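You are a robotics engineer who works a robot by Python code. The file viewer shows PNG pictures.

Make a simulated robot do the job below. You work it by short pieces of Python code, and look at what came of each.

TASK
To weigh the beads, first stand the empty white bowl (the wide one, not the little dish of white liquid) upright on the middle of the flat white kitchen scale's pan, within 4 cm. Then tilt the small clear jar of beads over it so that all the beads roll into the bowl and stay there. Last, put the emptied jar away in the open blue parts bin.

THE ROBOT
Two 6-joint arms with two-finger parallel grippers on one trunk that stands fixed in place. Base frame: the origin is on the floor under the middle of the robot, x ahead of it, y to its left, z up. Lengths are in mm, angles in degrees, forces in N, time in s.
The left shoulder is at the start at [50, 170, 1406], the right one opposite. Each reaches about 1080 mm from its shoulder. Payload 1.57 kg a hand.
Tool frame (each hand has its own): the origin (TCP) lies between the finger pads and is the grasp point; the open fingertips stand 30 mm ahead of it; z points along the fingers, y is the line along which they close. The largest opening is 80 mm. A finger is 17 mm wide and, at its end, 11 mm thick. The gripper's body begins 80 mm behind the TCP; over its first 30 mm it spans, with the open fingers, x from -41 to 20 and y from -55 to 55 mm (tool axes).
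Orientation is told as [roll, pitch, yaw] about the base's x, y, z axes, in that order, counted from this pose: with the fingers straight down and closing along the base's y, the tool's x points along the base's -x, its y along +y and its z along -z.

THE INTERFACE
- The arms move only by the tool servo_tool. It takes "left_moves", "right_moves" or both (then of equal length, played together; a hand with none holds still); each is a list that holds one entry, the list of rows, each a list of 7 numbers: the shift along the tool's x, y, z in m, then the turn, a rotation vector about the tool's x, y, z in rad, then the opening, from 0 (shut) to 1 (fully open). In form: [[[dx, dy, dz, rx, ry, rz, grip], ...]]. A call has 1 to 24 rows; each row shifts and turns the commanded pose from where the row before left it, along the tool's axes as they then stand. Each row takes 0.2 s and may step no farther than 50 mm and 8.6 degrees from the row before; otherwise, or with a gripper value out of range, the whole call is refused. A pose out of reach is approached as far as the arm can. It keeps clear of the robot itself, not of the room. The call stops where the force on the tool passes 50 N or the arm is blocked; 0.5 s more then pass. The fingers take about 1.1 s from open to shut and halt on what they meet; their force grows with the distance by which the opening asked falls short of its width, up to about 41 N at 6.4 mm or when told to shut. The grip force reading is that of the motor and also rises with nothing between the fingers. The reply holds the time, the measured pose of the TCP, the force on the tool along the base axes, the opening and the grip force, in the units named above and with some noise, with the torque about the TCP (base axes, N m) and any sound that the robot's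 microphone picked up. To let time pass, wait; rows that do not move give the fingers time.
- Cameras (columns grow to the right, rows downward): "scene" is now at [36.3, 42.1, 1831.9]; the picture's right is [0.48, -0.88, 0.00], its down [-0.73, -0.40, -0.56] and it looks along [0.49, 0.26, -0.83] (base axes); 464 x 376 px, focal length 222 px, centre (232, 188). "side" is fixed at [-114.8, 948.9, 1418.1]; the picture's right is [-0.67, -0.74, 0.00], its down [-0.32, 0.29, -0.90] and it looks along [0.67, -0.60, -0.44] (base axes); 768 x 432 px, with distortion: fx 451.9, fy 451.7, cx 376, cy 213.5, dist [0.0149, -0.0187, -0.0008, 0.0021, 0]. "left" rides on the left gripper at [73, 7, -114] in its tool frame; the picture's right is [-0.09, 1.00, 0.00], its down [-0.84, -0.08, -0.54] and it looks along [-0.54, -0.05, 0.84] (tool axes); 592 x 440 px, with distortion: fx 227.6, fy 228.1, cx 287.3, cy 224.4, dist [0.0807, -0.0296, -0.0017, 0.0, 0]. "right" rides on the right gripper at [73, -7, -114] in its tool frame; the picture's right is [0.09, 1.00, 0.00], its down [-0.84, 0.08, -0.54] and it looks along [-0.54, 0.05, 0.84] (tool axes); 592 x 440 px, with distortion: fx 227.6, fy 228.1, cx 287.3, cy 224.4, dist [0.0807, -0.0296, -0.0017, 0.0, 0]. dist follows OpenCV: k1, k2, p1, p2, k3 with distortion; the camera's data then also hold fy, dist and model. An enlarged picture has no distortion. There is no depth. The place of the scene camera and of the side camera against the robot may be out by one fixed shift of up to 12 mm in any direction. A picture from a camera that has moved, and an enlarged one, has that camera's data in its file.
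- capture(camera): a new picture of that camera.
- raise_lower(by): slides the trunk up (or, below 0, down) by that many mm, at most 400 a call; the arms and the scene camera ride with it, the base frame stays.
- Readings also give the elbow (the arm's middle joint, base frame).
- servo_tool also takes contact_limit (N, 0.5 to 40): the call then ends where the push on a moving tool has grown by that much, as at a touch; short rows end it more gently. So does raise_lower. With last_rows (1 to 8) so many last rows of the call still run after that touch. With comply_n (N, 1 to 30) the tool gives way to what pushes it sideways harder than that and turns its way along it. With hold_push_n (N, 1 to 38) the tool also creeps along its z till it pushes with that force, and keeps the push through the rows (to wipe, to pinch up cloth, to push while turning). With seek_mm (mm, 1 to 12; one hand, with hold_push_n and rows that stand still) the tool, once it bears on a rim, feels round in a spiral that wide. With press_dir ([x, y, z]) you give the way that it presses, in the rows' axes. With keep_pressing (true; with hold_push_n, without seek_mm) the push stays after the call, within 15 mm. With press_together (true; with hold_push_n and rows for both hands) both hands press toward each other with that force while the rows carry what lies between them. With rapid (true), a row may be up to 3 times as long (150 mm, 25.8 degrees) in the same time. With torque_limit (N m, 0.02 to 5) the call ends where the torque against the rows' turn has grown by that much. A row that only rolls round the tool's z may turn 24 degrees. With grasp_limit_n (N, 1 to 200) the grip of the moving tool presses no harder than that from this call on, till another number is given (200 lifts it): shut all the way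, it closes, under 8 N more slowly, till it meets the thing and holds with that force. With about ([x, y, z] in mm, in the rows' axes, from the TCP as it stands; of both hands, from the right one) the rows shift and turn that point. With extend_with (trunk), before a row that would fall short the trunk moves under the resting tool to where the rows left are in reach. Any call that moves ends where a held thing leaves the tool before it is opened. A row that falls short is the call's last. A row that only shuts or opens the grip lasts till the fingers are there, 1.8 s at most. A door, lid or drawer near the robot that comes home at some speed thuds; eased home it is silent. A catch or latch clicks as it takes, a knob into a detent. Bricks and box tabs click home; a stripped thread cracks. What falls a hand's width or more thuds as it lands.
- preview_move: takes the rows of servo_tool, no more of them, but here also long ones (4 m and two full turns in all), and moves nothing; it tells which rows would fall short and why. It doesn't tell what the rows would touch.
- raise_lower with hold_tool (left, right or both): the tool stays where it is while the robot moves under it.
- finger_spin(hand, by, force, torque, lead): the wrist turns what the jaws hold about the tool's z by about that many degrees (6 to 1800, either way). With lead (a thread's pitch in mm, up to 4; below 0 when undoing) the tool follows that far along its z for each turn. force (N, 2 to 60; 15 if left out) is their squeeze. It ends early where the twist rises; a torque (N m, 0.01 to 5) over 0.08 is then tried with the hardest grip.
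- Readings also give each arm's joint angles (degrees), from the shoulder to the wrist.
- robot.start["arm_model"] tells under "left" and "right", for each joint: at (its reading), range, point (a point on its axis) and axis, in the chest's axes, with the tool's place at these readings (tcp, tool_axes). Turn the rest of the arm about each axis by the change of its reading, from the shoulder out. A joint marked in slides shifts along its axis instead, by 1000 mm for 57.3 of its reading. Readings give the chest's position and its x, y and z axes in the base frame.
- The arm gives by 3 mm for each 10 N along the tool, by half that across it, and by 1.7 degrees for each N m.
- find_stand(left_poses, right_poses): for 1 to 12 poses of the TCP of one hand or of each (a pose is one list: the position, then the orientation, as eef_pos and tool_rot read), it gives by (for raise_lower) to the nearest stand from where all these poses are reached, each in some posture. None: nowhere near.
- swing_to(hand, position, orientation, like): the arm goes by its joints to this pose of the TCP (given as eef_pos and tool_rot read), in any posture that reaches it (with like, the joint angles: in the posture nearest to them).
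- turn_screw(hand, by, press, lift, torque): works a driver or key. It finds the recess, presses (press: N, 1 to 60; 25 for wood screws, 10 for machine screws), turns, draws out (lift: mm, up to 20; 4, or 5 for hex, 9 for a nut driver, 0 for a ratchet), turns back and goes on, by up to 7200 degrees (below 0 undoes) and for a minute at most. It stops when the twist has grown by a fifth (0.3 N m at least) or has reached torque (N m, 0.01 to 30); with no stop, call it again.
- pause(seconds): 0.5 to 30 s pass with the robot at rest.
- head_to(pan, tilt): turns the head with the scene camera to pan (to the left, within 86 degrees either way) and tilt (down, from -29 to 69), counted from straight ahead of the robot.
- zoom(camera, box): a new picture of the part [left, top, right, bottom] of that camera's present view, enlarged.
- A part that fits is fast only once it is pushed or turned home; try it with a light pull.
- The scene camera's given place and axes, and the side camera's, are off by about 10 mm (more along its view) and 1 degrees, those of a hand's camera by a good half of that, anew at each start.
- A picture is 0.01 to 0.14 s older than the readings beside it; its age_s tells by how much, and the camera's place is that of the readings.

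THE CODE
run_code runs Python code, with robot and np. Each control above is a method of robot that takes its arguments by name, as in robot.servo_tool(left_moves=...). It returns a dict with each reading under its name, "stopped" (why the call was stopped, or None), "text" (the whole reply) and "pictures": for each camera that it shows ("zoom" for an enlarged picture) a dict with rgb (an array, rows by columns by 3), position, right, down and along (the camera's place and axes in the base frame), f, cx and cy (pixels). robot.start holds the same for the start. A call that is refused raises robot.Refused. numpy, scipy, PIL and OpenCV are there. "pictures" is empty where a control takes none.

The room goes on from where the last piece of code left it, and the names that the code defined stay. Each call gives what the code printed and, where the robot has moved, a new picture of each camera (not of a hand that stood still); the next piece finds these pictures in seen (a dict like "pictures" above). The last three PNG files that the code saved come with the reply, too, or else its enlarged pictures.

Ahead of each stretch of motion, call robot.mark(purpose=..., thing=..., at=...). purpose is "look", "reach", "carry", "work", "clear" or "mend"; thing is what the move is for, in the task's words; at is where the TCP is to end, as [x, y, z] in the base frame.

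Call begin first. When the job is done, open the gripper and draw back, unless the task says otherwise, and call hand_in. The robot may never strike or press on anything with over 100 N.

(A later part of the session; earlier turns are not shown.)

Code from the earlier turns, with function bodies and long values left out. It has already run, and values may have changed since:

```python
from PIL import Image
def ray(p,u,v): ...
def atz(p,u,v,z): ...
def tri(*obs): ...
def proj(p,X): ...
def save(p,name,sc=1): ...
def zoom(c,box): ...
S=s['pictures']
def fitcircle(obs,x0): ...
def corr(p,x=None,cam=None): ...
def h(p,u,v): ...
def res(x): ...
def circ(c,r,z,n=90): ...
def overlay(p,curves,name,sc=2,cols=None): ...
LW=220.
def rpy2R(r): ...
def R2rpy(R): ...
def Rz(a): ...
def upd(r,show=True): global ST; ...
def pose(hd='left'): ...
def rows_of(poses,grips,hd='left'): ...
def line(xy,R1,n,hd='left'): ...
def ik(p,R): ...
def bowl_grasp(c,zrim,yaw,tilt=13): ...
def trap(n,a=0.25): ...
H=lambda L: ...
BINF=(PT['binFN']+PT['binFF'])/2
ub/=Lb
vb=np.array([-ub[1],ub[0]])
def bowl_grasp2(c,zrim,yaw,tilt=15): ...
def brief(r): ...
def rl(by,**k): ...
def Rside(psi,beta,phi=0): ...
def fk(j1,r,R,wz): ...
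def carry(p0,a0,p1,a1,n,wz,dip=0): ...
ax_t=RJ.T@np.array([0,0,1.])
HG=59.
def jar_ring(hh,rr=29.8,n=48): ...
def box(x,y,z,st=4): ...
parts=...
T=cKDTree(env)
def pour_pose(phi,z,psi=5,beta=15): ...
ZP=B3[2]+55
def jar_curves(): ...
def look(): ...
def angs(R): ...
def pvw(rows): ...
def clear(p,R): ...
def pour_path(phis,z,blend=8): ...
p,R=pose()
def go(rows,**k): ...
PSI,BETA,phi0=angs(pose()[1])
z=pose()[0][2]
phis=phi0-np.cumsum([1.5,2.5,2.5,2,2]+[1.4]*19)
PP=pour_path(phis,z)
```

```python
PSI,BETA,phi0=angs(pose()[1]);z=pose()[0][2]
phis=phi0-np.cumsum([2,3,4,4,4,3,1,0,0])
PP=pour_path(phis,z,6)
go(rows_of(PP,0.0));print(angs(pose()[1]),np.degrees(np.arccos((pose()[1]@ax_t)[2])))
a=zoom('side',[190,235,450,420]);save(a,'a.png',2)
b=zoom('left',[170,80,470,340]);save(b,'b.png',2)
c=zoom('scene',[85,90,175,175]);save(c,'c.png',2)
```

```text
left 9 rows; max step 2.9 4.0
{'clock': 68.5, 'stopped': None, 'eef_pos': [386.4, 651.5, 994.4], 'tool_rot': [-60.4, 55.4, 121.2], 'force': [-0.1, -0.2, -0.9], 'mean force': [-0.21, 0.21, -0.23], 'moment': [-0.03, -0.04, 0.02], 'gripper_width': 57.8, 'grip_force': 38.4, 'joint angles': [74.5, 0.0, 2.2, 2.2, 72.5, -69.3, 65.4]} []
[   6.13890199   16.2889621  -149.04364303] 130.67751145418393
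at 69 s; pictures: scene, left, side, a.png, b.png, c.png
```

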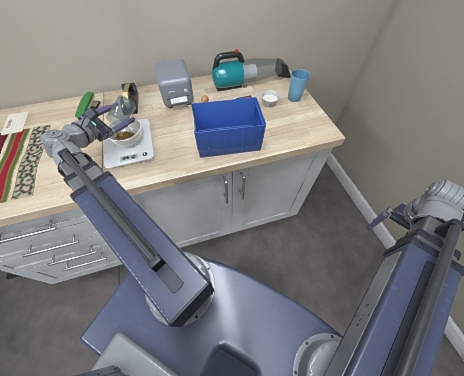

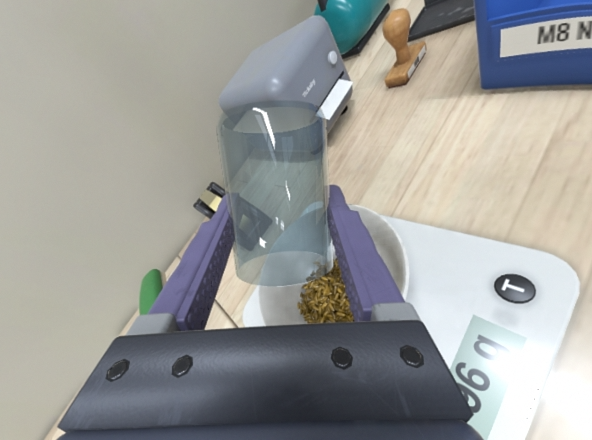

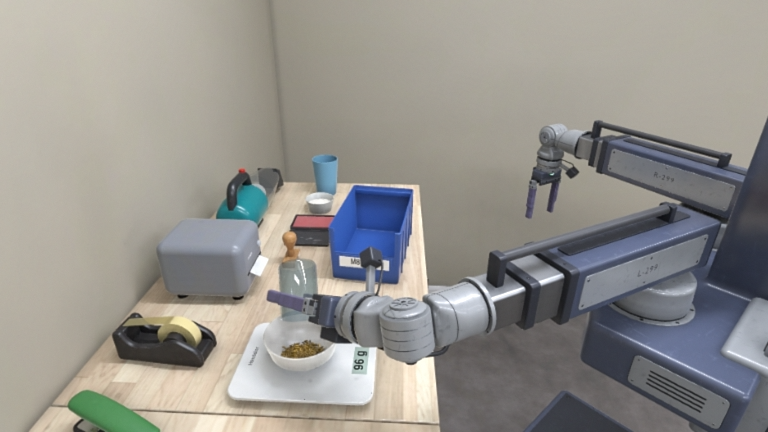

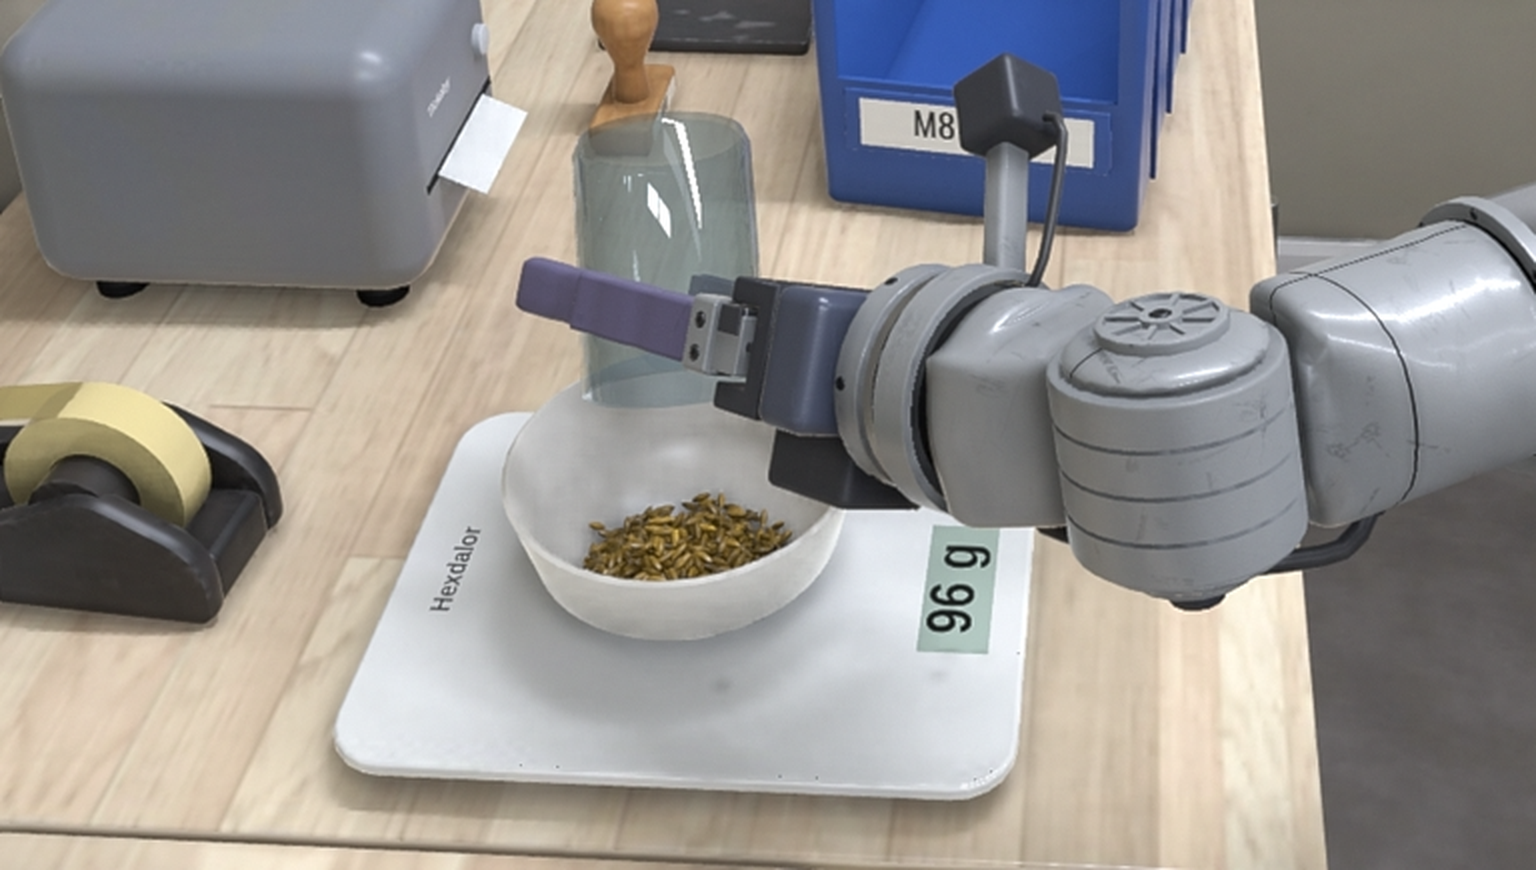

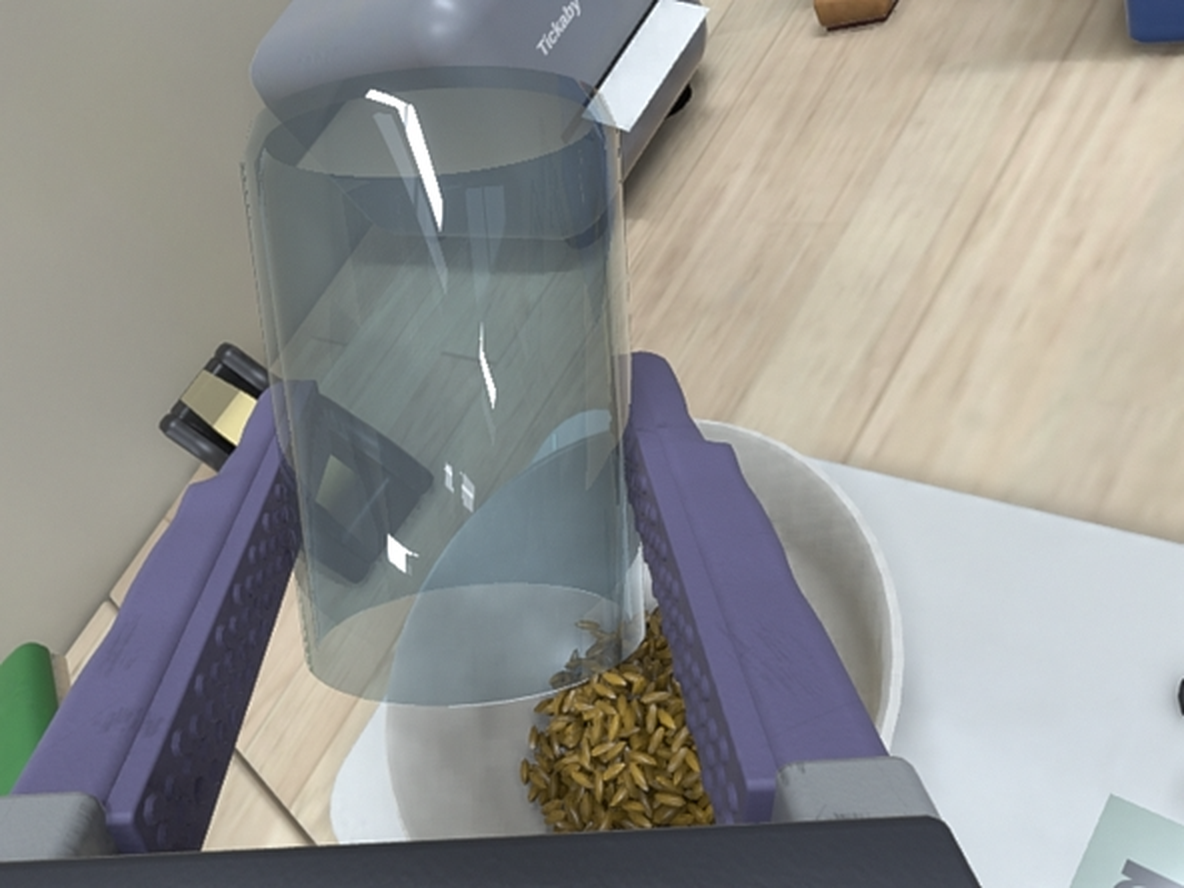

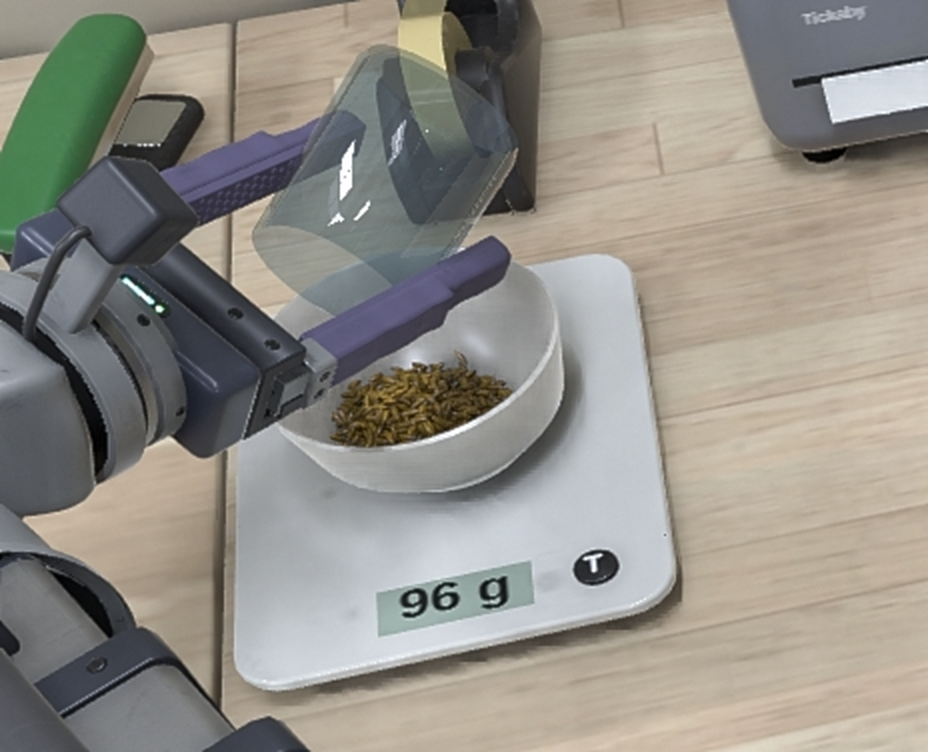

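```python
PB=np.r_[BINF[:2]+72*ub,873+HG];a1=np.array([-52.7,22.8,0])
robot.mark(purpose='carry',thing='emptied jar',at=[round(float(x),1) for x in PB])
r=rl(102)
p0,Rr0=pose();a0=angs(Rr0);wz=ik(p0,Rr0)[5]
def path3(dz):
    out=[]
    for t in trap(24,0.15):
        R=Rside(*(a0+(a1-a0)*t));out.append((np.r_[p0[:2]+(PB[:2]-p0[:2])*t,wz+LW*R[2,2]+dz*t],R))
    return out
for q in path3(0)[1::2]: print(q[0].round(),ik(*q),{k:round((v@q[1].T+q[0])[:,2].min()) for k,v in parts.items()})
ok=[dz for dz in range(-6,7) if 'every row' in robot.preview_move(left_moves=[rows_of(path3(dz),0.0)])['text']];print(ok)
go(rows_of(path3(np.mean(ok)),0.0));print(angs(pose()[1]))
p,R=pose();print((p-BINF)[:2]@ub,(p-BINF)[:2]@vb)
```

```text
{'clock': 70.3, 'stopped': None, 'eef_pos': [386.7, 652.8, 1097.1], 'tool_rot': [-60.5, 55.4, 121.1], 'force': [0.4, 0.3, -0.7], 'mean force': None, 'moment': [-0.03, 0.01, 0.03], 'gripper_width': 57.8, 'grip_force': 38.5, 'joint angles': [74.5, 0.0, 2.2, 2.2, 72.6, -69.3, 65.3]} []
[ 393.  642. 1096.] [  74.   476.4   72.5  -71.    59.1 1158.6] {'jar': 1056, 'fing': 1058, 'body': 1062, 'cam': 1164}
[ 406.  617. 1094.] [  72.2  474.7   72.2  -74.3   45.1 1158.6] {'jar': 1055, 'fing': 1051, 'body': 1059, 'cam': 1151}
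[ 420.  591. 1092.] [  70.1  473.9   71.9  -77.5   30.3 1158.6] {'jar': 1056, 'fing': 1045, 'body': 1060, 'cam': 1136}
[ 434.  564. 1090.] [  67.8  474.2   71.4  -80.6   15.5 1158.6] {'jar': 1058, 'fing': 1041, 'body': 1065, 'cam': 1118}
[ 448.  538. 1087.] [  65.2  475.4   71.   -83.4    0.7 1158.6] {'jar': 1049, 'fing': 1040, 'body': 1070, 'cam': 1097}
[ 462.  511. 1085.] [  62.4  477.9   70.4  -86.   -14.1 1158.6] {'jar': 1036, 'fing': 1037, 'body': 1066, 'cam': 1078}
[ 476.  485. 1083.] [  59.4  481.5   69.9  -88.3  -28.8 1158.6] {'jar': 1025, 'fing': 1036, 'body': 1064, 'cam': 1061}
[ 491.  459. 1081.] [  56.3  486.4   69.3  -90.5  -43.5 1158.6] {'jar': 1017, 'fing': 1037, 'body': 1066, 'cam': 1046}
[ 505.  432. 1078.] [  53.   492.7   68.6  -92.6  -58.2 1158.6] {'jar': 1013, 'fing': 1041, 'body': 1069, 'cam': 1035}
[ 519.  406. 1076.] [  49.6  500.4   68.   -94.5  -72.9 1158.6] {'jar': 1011, 'fing': 1046, 'body': 1075, 'cam': 1030}
[ 532.  381. 1074.] [  46.2  509.1   67.3  -96.2  -86.8 1158.6] {'jar': 1013, 'fing': 1051, 'body': 1082, 'cam': 1030}
[ 538.  370. 1073.] [  44.8  513.4   67.   -96.9  -92.9 1158.6] {'jar': 1014, 'fing': 1054, 'body': 1086, 'cam': 1029}
left 24 rows; max step 15.0 8.4
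left 24 rows; max step 15.0 8.4
left 24 rows; max step 15.0 8.4
left 24 rows; max step 15.0 8.4
left 24 rows; max step 15.0 8.4
left 24 rows; max step 15.0 8.4
left 24 rows; max step 15.0 8.4
left 24 rows; max step 15.0 8.4
left 24 rows; max step 15.0 8.4
left 24 rows; max step 15.0 8.4
left 24 rows; max step 15.0 8.4
left 24 rows; max step 15.0 8.4
left 24 rows; max step 15.0 8.4
[-3, -2, -1, 0, 1, 2, 3]
left 24 rows; max step 15.0 8.4
{'clock': 75.5, 'stopped': None, 'eef_pos': [539.5, 368.9, 1072.9], 'tool_rot': [-0.9, -67.2, -51.9], 'force': [-0.5, 0.4, 0.4], 'mean force': None, 'moment': [-0.01, -0.01, 0.02], 'gripper_width': 57.8, 'grip_force': 38.3, 'joint angles': [44.5, 0.0, 3.3, 3.3, 67.0, -96.8, -92.5]} []
[-52.87626955  22.79702873  -0.37830411]
73.79074040799456 0.5603587748366712
at 75 s; pictures: scene, right, left, side
```

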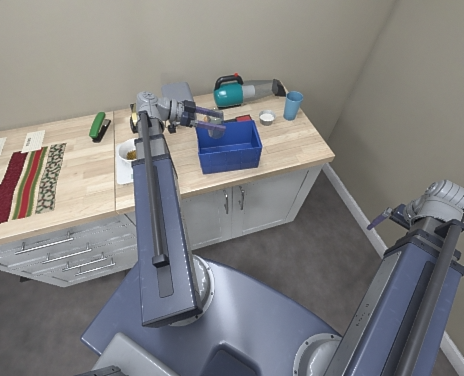

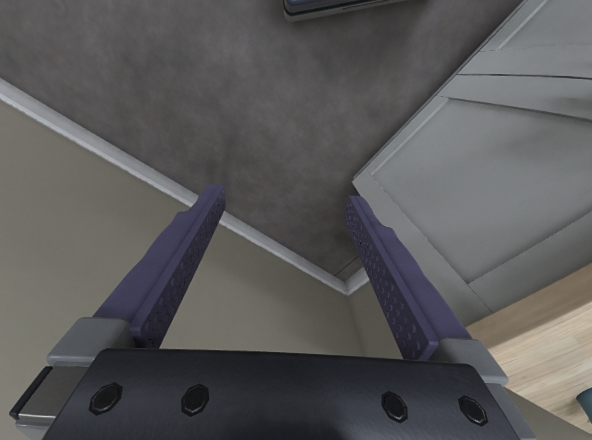

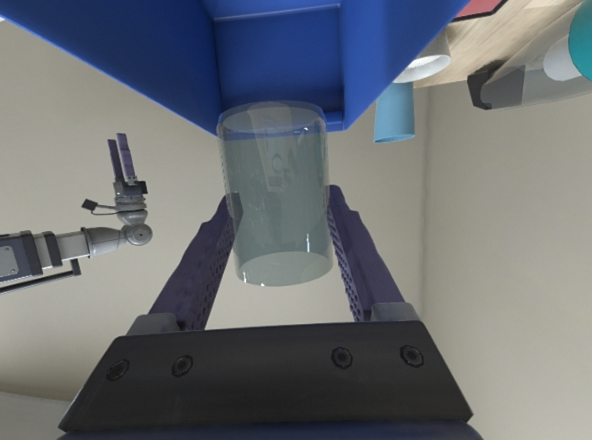

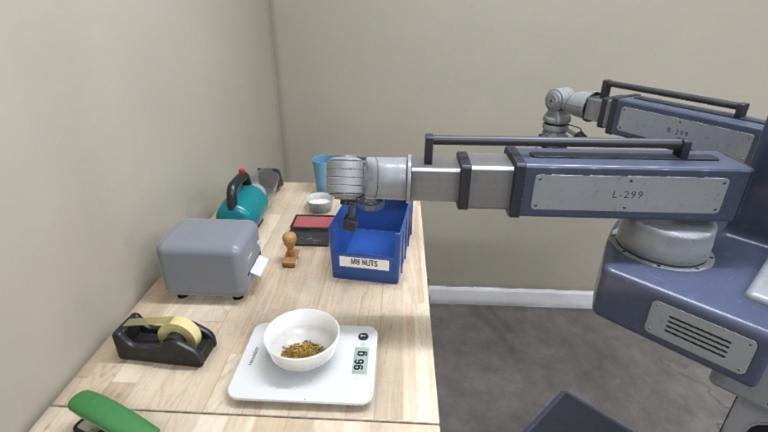

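```python
r=rl(947-pose()[0][2])
if not r['stopped'] and np.linalg.norm(r['left_force'])<3:
    r=rl(-18,contact_limit=2.0)
a=zoom('side',[260,190,440,320]);save(a,'a.png',2)
c=zoom('scene',[140,70,275,165]);save(c,'c.png',2)
```

```text
{'clock': 77.4, 'stopped': None, 'eef_pos': [538.4, 370.0, 946.7], 'tool_rot': [-0.1, -67.2, -52.6], 'force': [0.4, -0.1, -0.9], 'mean force': None, 'moment': [-0.03, -0.02, 0.0], 'gripper_width': 57.8, 'grip_force': 38.0, 'joint angles': [44.6, 0.0, 3.2, 3.2, 67.1, -96.7, -92.8]} []
{'clock': 79.2, 'stopped': 'the force on the tool changed by as much as was asked; the commanded pose is now the measured one', 'eef_pos': [539.6, 369.9, 931.5], 'tool_rot': [-0.1, -67.2, -52.6], 'force': [0.7, -0.2, 0.0], 'mean force': None, 'moment': [-0.02, 0.02, -0.03], 'gripper_width': 57.8, 'grip_force': 38.6, 'joint angles': [44.6, 0.0, 3.2, 3.2, 67.0, -96.7, -92.8]} []
at 79 s; pictures: scene, right, left, side, a.png, c.png
```

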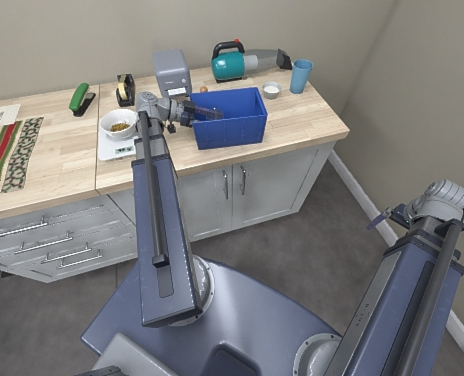

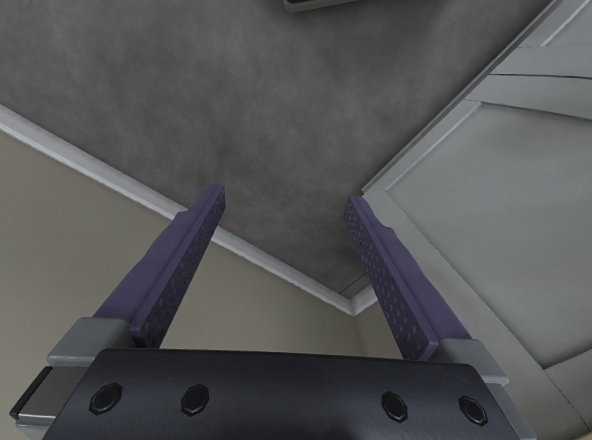

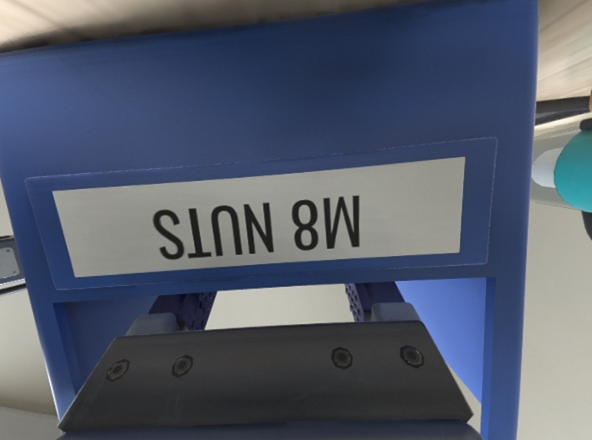

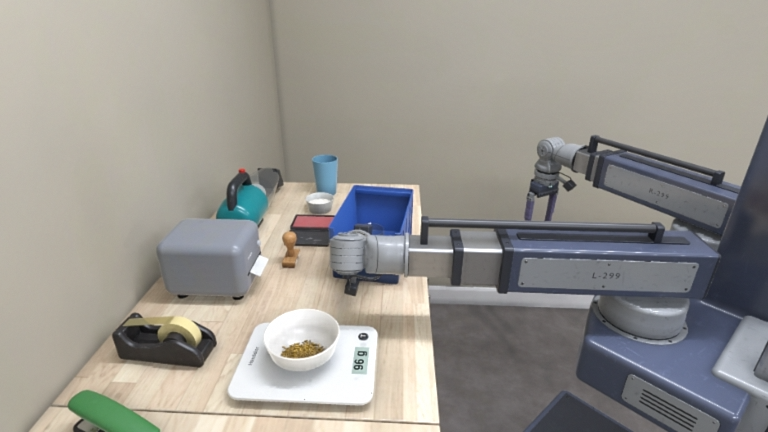

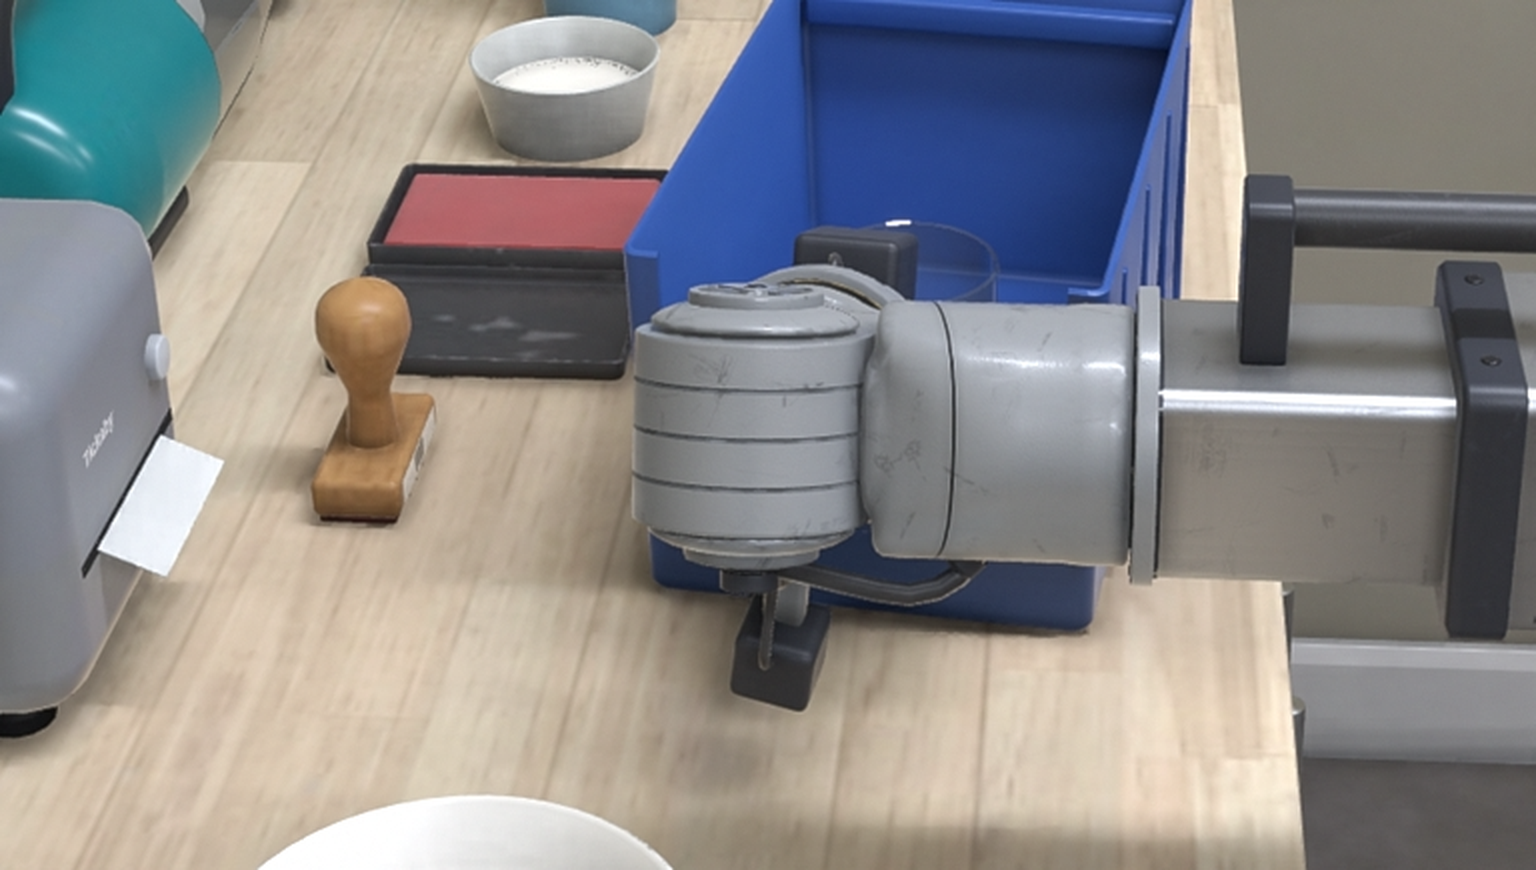

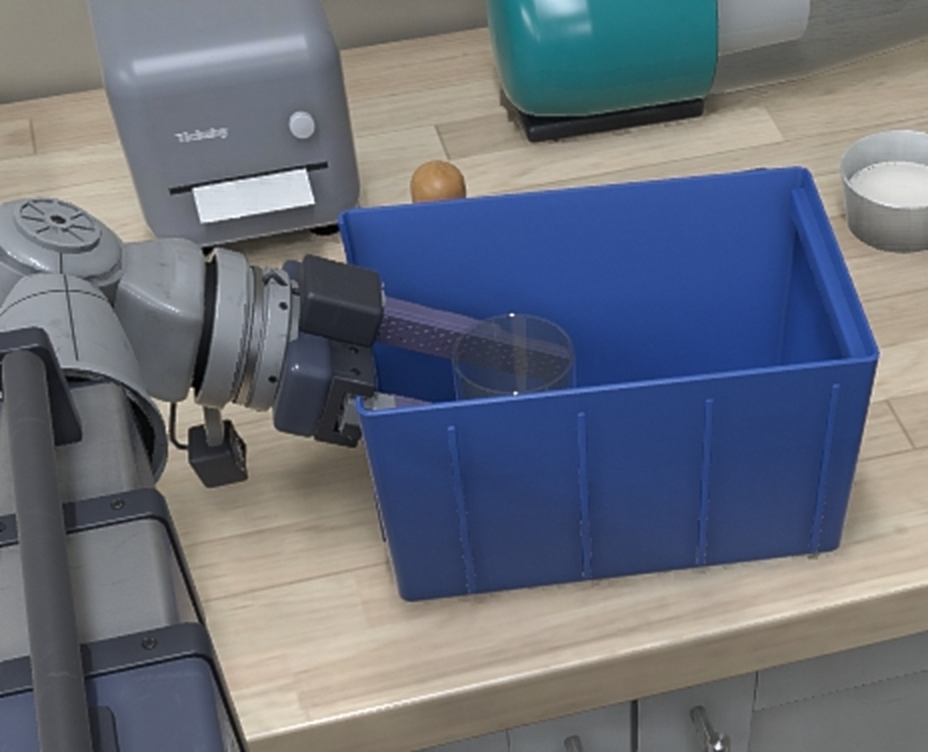

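```python
p,R=pose()
robot.mark(purpose='clear',thing='emptied jar',at=[float(p[0]),float(p[1]),float(p[2]+200)])
r=go([[0,0,0,0,0,0,1.0]])
if np.linalg.norm(r['left_force'])<3 and r['left_gripper_width']>70:
    r=rl(200)
a=zoom('side',[170,170,500,420]);a['cam']='side';save(a,'a.png',2)
c=zoom('scene',[190,125,275,195]);c['cam']='scene';save(c,'c.png',2)
sd=robot.capture(camera='side')['pictures']['side']
Image.fromarray(((sd['rgb'].astype(float)+S['side']['rgb'])/2).astype(np.uint8)).resize((1536,864)).save('b.png')
```

```text
{'clock': 79.9, 'stopped': None, 'eef_pos': [538.2, 368.4, 931.7], 'tool_rot': [-0.1, -67.3, -52.6], 'force': [-0.4, 0.0, 0.5], 'mean force': [0.01, 0.48, 0.05], 'moment': [0.0, 0.0, 0.02], 'gripper_width': 79.9, 'grip_force': 0.1, 'joint angles': [44.5, 0.0, 3.2, 3.2, 67.1, -96.6, -92.8]} []
{'clock': 82.7, 'stopped': None, 'eef_pos': [538.8, 368.7, 1132.8], 'tool_rot': [-0.1, -67.3, -52.6], 'force': [0.3, 0.1, 0.6], 'mean force': None, 'moment': [0.0, 0.0, -0.02], 'gripper_width': 79.9, 'grip_force': 0.0, 'joint angles': [44.6, 0.0, 3.2, 3.2, 67.0, -96.7, -92.8]} []
at 83 s; pictures: scene, right, left, side, a.png, c.png, b.png
```

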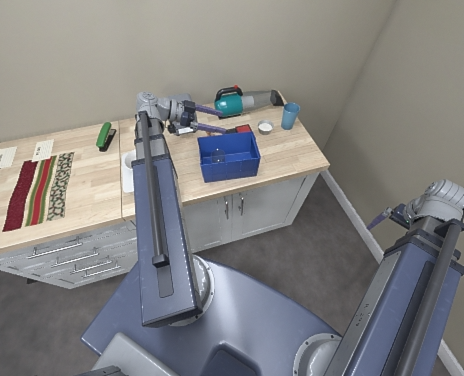

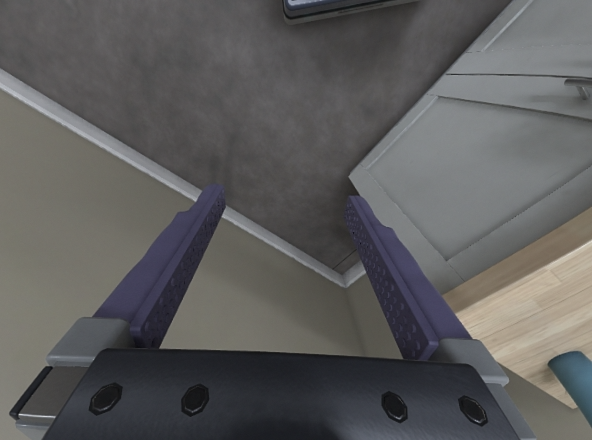

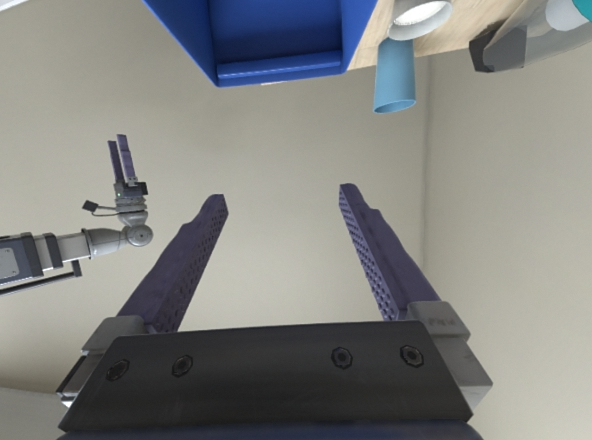

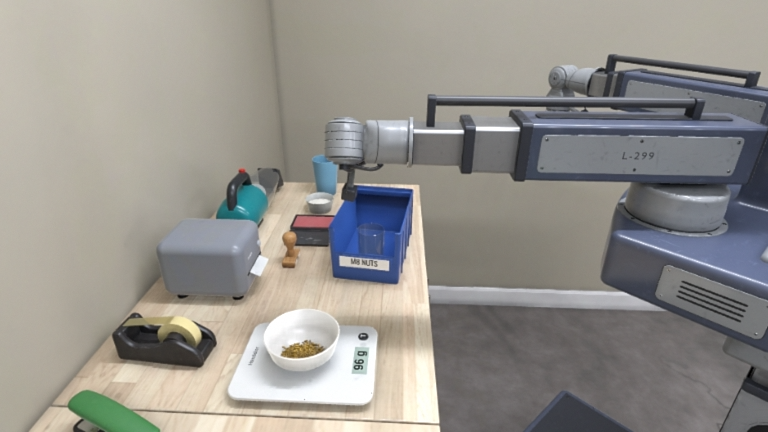

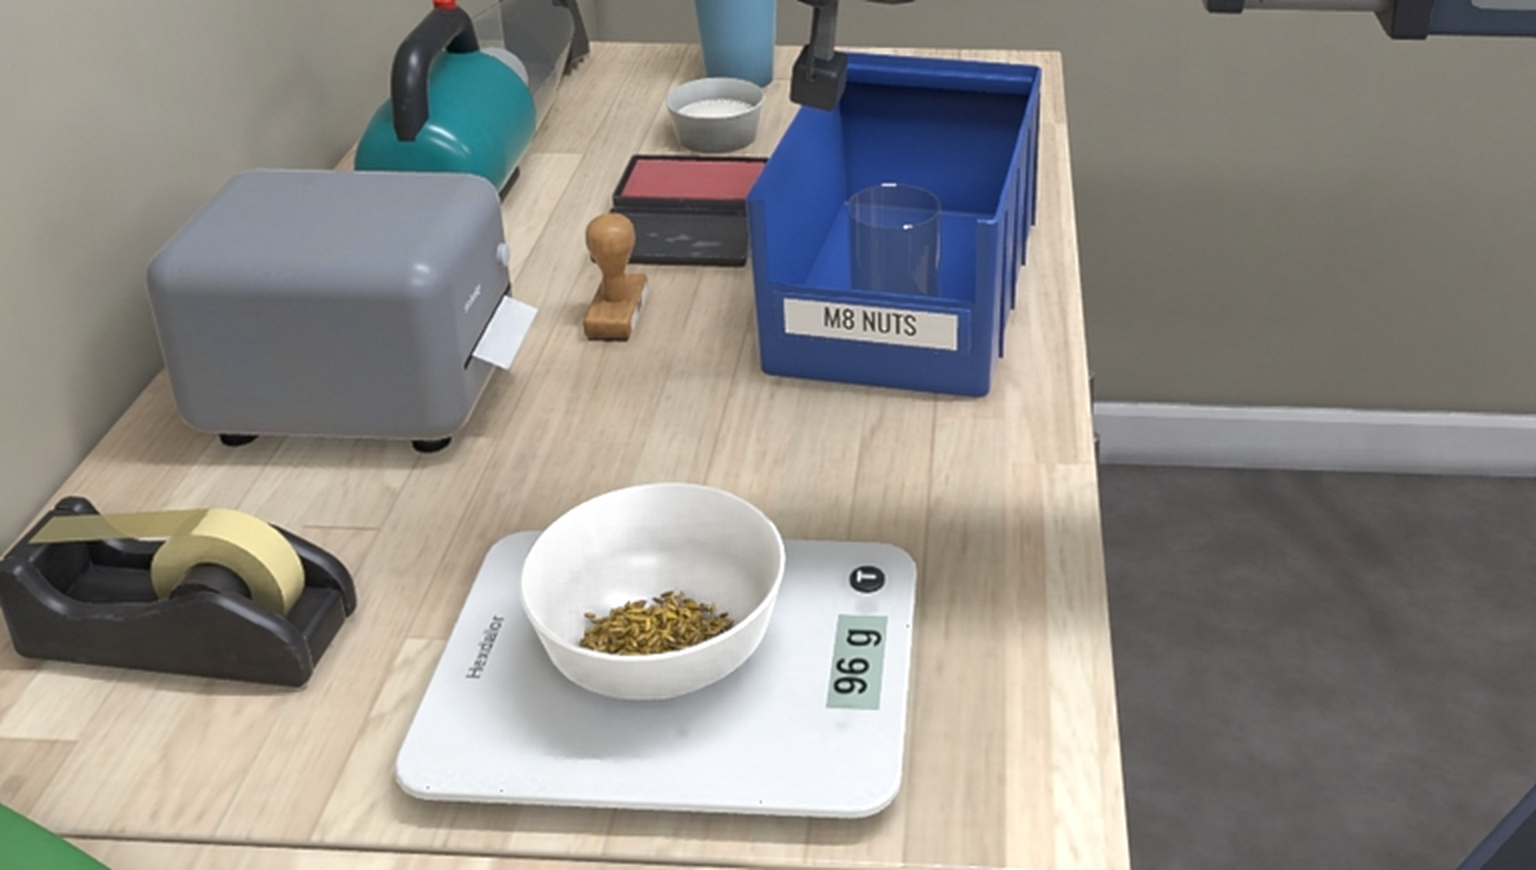

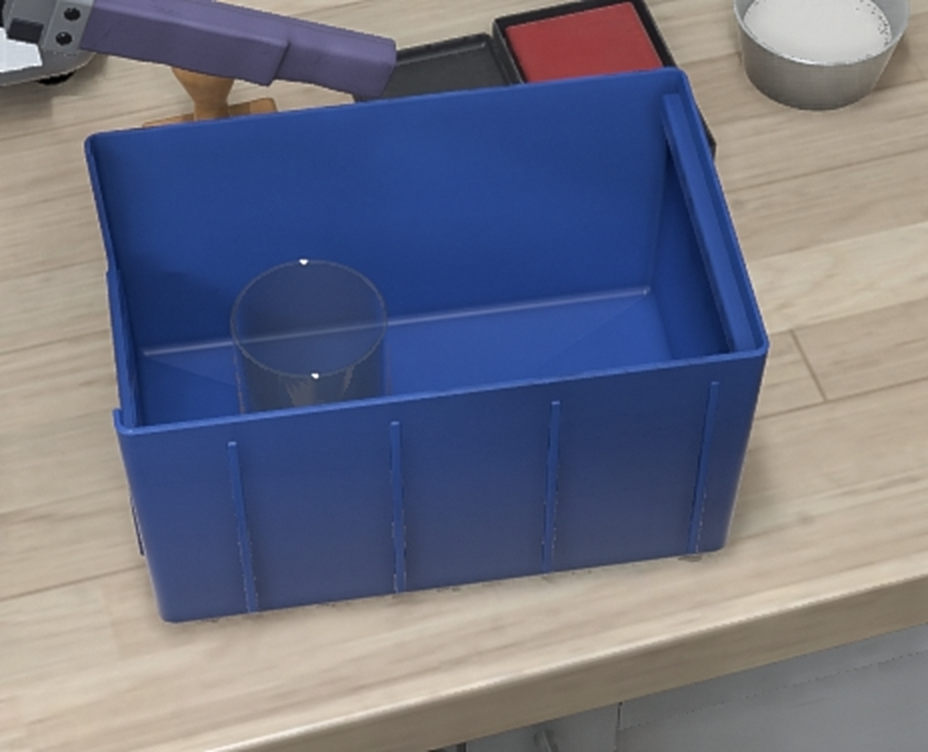

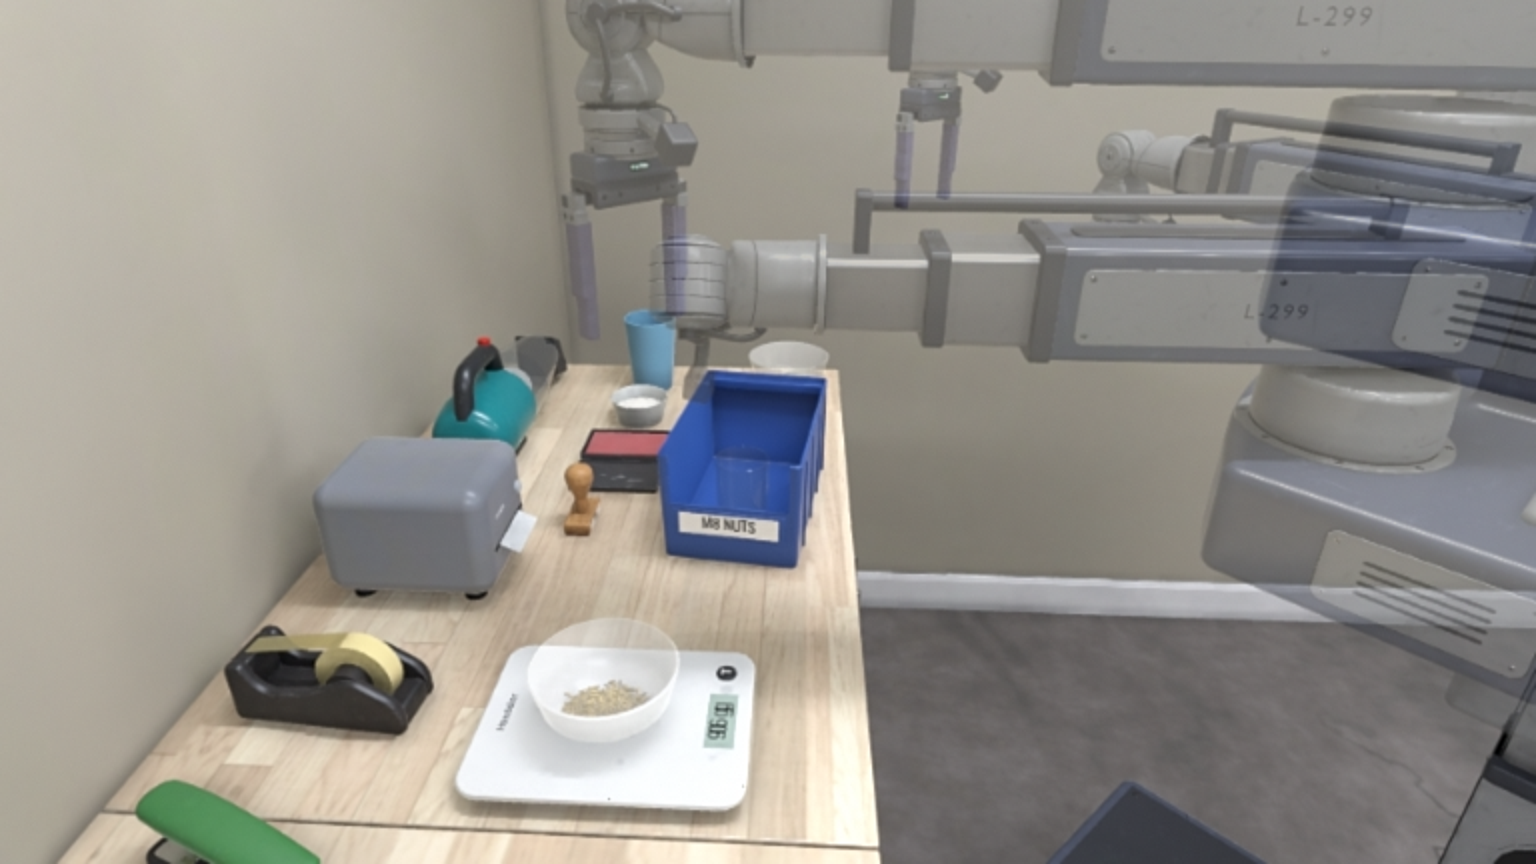

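Request:
hand_in()

```text
Handed in.
```

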